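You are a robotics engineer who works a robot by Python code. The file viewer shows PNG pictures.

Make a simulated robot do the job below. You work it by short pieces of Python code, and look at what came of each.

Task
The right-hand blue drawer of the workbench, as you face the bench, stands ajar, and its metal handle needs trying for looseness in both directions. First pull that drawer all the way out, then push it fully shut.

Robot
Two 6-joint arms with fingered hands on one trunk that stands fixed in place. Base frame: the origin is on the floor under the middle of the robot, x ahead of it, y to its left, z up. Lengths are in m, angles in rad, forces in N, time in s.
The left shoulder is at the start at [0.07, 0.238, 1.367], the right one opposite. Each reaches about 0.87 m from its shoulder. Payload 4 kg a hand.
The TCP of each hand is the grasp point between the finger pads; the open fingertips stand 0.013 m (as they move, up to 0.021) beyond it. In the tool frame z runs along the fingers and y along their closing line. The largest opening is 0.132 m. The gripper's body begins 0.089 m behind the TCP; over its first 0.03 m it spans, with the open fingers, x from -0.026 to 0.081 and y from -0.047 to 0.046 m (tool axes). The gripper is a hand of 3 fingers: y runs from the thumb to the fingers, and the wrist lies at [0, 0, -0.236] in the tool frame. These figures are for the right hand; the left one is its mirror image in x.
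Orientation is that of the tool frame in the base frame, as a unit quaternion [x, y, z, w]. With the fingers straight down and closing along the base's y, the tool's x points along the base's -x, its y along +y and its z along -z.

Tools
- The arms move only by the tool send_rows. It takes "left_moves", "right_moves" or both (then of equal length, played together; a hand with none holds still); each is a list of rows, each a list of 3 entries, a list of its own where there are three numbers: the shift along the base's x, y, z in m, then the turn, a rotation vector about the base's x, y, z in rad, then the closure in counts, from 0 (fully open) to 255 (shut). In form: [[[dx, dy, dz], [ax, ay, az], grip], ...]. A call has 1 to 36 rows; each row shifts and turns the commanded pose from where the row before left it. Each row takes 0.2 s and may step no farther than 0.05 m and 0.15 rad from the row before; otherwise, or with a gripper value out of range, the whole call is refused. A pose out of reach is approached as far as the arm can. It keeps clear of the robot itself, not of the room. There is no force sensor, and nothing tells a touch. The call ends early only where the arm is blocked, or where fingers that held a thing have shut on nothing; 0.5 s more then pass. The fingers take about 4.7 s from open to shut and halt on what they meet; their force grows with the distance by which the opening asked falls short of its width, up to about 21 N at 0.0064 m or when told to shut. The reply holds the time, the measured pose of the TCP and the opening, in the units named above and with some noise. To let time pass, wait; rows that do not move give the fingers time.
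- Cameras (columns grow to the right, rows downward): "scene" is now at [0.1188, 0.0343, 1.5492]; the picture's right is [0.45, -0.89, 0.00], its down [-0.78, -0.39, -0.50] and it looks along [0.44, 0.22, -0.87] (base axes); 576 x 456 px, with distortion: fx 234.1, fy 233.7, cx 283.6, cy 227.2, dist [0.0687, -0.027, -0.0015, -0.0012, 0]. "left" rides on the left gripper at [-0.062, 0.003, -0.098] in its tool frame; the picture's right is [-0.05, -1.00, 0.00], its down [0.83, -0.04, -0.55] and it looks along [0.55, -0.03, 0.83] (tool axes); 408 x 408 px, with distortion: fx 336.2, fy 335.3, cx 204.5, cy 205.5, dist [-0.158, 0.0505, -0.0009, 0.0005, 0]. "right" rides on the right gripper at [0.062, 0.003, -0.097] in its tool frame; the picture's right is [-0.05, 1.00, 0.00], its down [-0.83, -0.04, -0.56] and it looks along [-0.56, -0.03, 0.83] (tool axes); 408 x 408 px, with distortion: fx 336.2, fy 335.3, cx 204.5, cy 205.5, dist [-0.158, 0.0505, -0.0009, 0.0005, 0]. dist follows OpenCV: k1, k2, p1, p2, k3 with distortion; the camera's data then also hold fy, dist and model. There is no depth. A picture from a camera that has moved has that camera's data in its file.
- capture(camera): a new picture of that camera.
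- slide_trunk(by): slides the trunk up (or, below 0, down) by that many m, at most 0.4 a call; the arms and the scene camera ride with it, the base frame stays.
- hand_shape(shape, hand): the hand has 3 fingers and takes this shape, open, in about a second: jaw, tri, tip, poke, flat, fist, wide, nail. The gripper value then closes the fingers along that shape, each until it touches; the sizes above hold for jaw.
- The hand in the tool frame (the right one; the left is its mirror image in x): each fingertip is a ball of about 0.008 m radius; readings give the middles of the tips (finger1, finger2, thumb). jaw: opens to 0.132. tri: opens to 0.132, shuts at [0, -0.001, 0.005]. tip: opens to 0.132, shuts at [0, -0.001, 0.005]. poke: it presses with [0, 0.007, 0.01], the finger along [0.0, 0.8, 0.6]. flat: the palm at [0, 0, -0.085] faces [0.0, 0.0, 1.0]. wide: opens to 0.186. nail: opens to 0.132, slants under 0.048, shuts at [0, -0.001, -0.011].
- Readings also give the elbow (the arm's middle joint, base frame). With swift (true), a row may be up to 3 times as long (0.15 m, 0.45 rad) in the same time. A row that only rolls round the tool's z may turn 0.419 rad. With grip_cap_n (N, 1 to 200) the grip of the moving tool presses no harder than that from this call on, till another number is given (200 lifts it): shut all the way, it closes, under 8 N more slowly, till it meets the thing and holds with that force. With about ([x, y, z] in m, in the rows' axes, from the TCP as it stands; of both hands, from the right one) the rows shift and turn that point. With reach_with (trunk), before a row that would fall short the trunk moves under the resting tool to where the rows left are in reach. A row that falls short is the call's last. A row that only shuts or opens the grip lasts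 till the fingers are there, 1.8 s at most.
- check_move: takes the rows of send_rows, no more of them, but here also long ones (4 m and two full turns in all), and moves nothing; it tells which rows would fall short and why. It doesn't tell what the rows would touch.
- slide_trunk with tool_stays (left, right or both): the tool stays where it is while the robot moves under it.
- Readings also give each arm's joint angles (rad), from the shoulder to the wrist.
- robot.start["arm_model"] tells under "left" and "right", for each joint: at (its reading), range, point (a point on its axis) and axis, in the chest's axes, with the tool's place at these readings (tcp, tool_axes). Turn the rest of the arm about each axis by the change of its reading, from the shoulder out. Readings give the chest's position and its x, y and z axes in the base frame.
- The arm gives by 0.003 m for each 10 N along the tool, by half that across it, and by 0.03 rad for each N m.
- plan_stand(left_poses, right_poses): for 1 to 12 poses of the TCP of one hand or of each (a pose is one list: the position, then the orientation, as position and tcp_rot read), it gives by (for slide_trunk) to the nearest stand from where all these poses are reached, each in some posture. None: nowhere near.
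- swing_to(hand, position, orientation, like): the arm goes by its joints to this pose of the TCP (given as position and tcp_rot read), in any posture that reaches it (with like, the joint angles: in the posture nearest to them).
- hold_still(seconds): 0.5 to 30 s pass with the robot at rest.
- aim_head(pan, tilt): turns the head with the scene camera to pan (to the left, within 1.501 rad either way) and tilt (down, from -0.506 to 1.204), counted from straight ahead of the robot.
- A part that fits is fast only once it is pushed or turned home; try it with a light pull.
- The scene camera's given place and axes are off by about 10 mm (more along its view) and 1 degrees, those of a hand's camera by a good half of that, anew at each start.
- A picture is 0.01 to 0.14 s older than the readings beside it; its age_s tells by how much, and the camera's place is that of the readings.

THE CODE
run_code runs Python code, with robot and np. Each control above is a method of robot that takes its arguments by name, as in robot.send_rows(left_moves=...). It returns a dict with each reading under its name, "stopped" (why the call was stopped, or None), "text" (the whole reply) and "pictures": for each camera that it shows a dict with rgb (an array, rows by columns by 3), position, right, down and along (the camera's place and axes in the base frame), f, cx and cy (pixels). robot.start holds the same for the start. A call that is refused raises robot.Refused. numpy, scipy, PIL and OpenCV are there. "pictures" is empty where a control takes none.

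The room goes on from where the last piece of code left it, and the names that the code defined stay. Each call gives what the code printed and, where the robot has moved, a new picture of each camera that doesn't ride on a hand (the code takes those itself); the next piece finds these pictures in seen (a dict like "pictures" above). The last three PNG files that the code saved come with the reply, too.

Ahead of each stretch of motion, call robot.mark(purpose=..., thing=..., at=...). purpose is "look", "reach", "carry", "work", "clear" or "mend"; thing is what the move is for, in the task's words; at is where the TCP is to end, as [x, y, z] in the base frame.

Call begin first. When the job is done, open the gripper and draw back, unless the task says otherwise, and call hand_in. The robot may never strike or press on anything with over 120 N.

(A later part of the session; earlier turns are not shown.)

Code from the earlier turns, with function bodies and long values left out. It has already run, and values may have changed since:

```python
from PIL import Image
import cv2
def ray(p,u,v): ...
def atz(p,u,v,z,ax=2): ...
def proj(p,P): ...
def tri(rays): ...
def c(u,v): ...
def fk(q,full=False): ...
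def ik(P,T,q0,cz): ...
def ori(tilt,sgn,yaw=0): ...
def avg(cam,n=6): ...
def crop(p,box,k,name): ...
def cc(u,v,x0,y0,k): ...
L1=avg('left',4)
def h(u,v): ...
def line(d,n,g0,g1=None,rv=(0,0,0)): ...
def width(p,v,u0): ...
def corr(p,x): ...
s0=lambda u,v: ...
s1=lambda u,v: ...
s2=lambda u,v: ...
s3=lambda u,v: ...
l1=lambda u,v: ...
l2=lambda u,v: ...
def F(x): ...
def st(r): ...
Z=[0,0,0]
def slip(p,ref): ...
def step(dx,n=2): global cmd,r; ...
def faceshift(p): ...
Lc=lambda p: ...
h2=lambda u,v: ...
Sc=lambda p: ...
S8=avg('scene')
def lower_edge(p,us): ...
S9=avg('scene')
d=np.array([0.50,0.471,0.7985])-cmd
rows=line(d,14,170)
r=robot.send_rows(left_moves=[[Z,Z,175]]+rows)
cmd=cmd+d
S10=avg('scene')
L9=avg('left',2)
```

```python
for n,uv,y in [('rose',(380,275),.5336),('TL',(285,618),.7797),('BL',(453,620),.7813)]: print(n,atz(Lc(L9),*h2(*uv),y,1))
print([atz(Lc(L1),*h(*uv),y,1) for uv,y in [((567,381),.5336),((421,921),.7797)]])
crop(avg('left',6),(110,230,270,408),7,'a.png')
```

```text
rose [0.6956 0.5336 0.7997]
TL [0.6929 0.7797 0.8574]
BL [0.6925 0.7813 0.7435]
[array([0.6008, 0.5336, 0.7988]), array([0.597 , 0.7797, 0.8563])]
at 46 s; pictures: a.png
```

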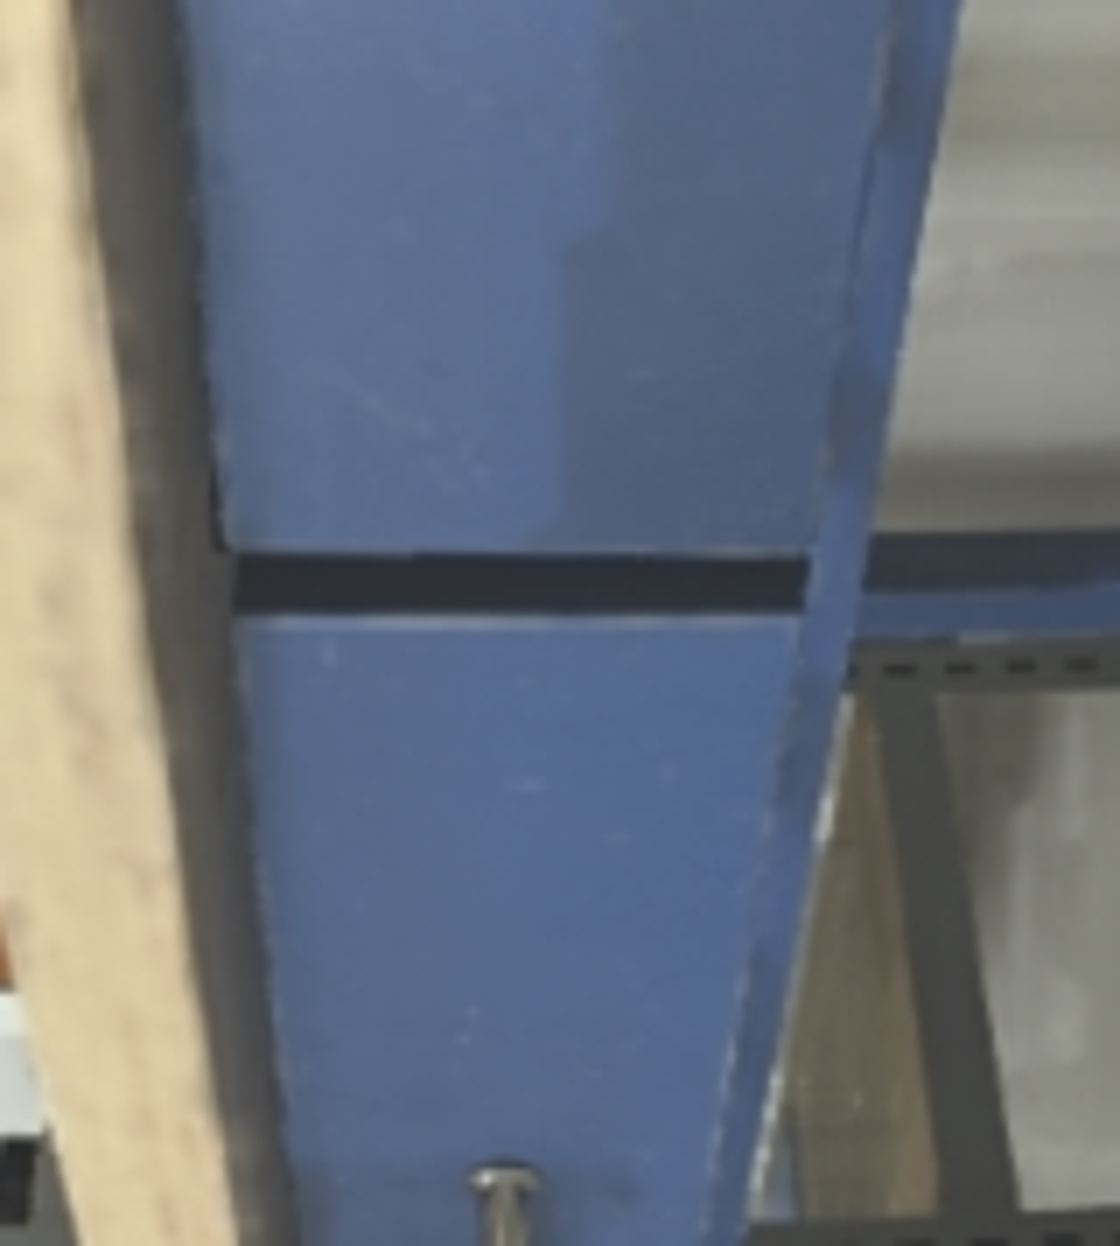

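```python
S11=avg('scene',20);L10=avg('left',20)
crop(S11,(95,80,140,110),20,'t1.png');crop(S11,(228,130,273,160),20,'t2.png')
W=Image.new('RGB',(900,1200));W.paste(Image.open('t1.png'),(0,0));W.paste(Image.open('t2.png'),(0,600))
import os;os.remove('t1.png');os.remove('t2.png')
def ortho(p,P):
    uv=proj(p,P.reshape(-1,3)).reshape(P.shape[:2]+(2,)).astype(np.float32)
    return cv2.remap(p['rgb'],uv[...,0],uv[...,1],cv2.INTER_CUBIC)
ys=np.arange(1.35,0.1,-.001);xx=np.arange(.80,.62,-.0005)
P=np.stack(np.broadcast_arrays(xx[:,None],ys[None,:],.8),-1).astype(float)
Image.fromarray(ortho(S11,P)).save('a.png')
ys=np.arange(1.08,0.48,-.0004);zz=np.arange(.89,.70,-.00025)
P=np.stack(np.broadcast_arrays(.695,ys[None,:],zz[:,None]),-1).astype(float)
O=ortho(Lc(L10),P);Image.fromarray(np.clip((O.astype(float)-40)*2,0,255).astype(np.uint8)).save('b.png')
W.save('c.png')
```

```text
at 46 s; pictures: a.png, b.png, c.png
```

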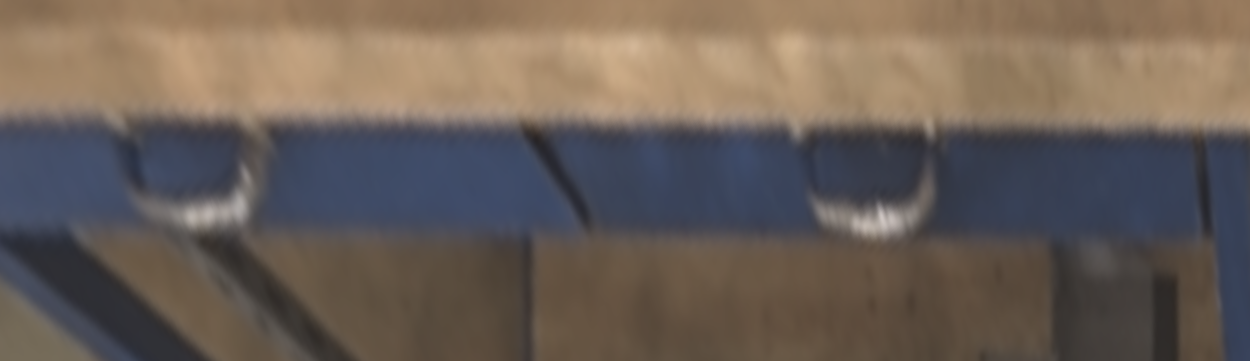

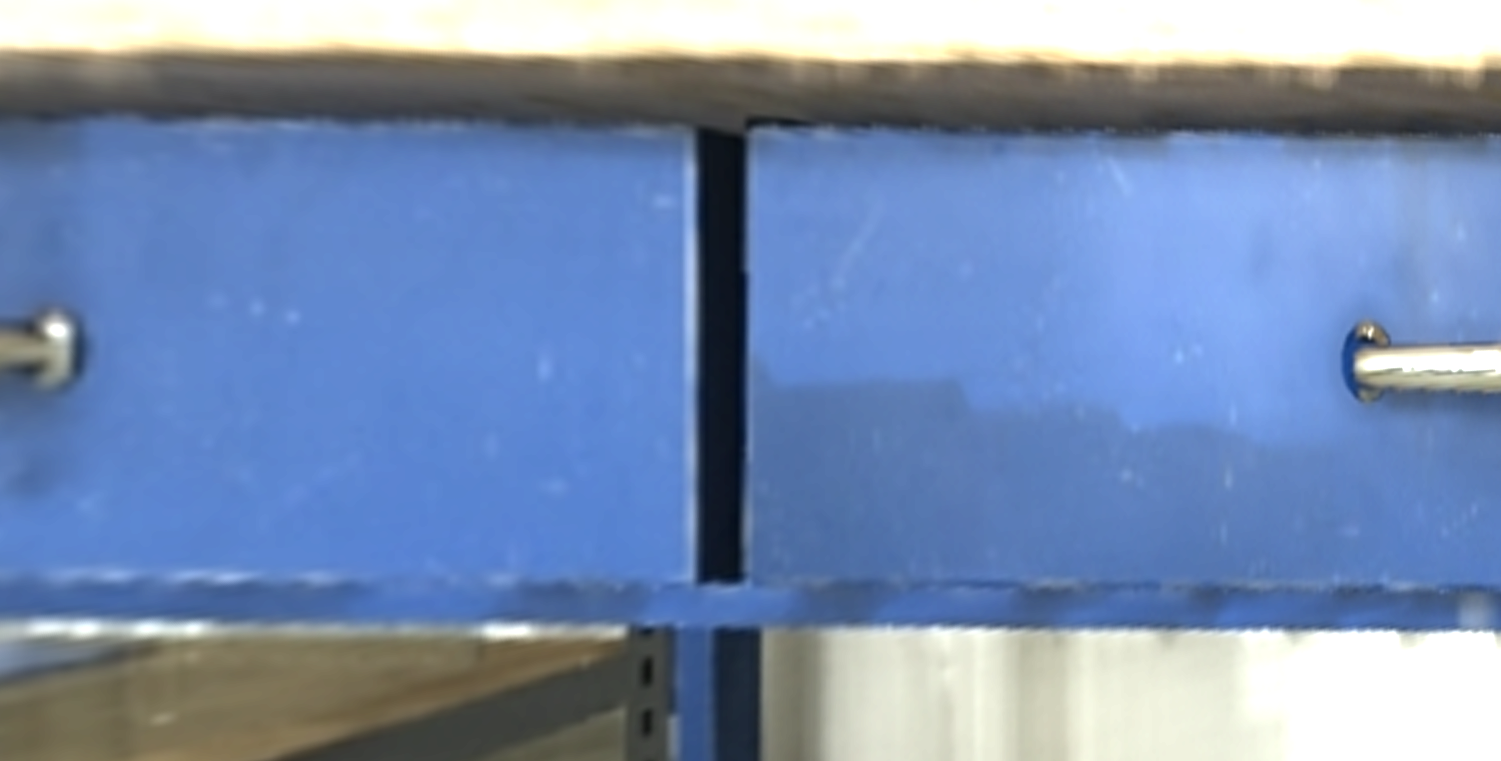

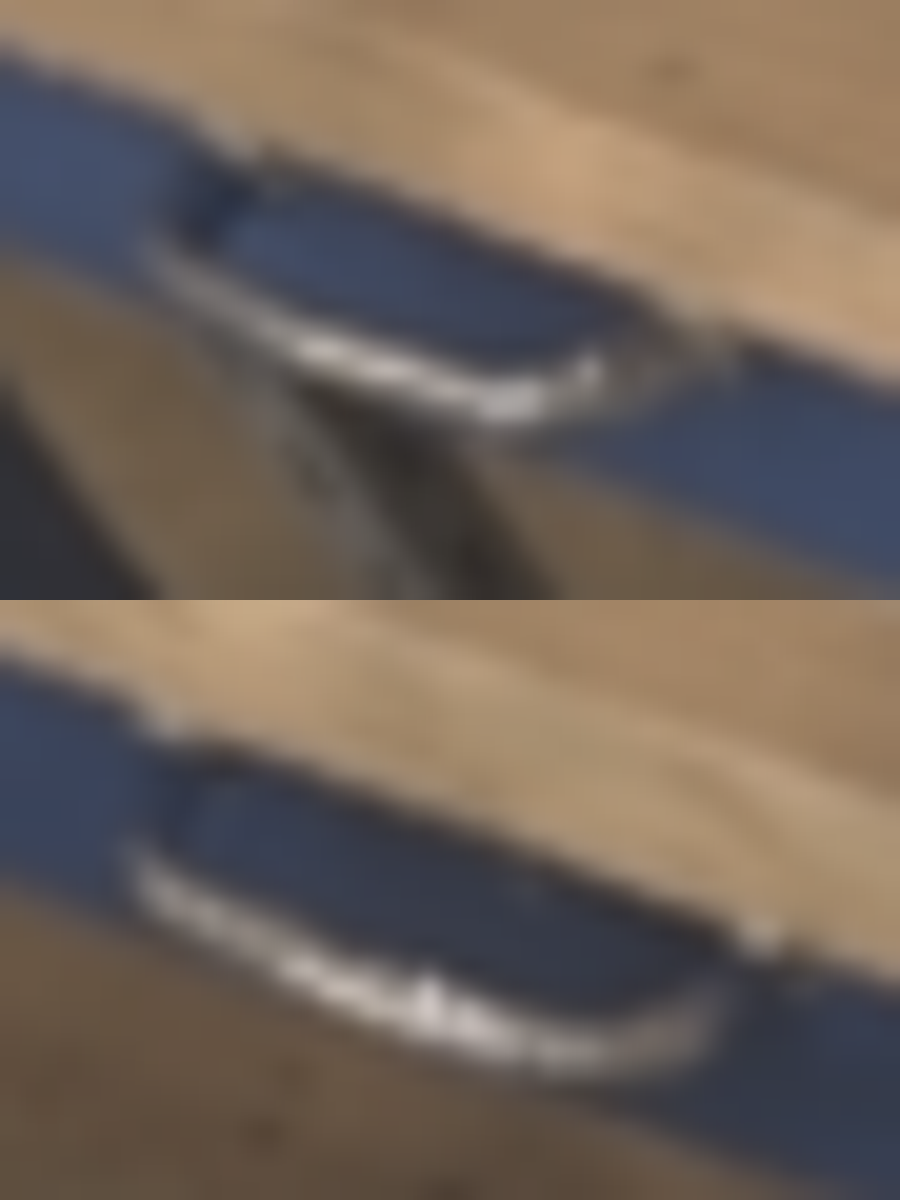

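```python
xx=np.arange(.80,.62,-.00025)
def prof(p,y0,y1):
    ys=np.arange(y0,y1,.001)
    P=np.stack(np.broadcast_arrays(xx[:,None],ys[None,:],.8),-1).astype(float)
    g=ortho(p,P)[...,0].astype(float).mean(1)
    a=g[(xx>.748)&(xx<.758)].mean();b=g[(xx>.712)&(xx<.728)].mean()
    i=np.where((xx<.75)&(g<(a+b)/2))[0][0]
    m=(xx<.71)&(xx>.675);w=np.clip(g[m]-(g[m].max()*.8),0,None)
    hx=(w*xx[m]).sum()/w.sum()
    return round(xx[i],4),round(hx,4),round(xx[i]-hx,4)
print('left',prof(S11,1.14,1.175),'right',prof(S11,.465,.50))
print('right end before/after',prof(S9,.445,.46),prof(S11,.445,.46))
```

```text
left (np.float64(0.7408), np.float64(0.6922), np.float64(0.0485)) right (np.float64(0.7373), np.float64(0.6881), np.float64(0.0491))
right end before/after (np.float64(0.7368), np.float64(0.6922), np.float64(0.0445)) (np.float64(0.7365), np.float64(0.6897), np.float64(0.0468))
at 46 s; pictures: none, as the robot has not moved
```

Request:
hand_in()

```text
Handed in.
```

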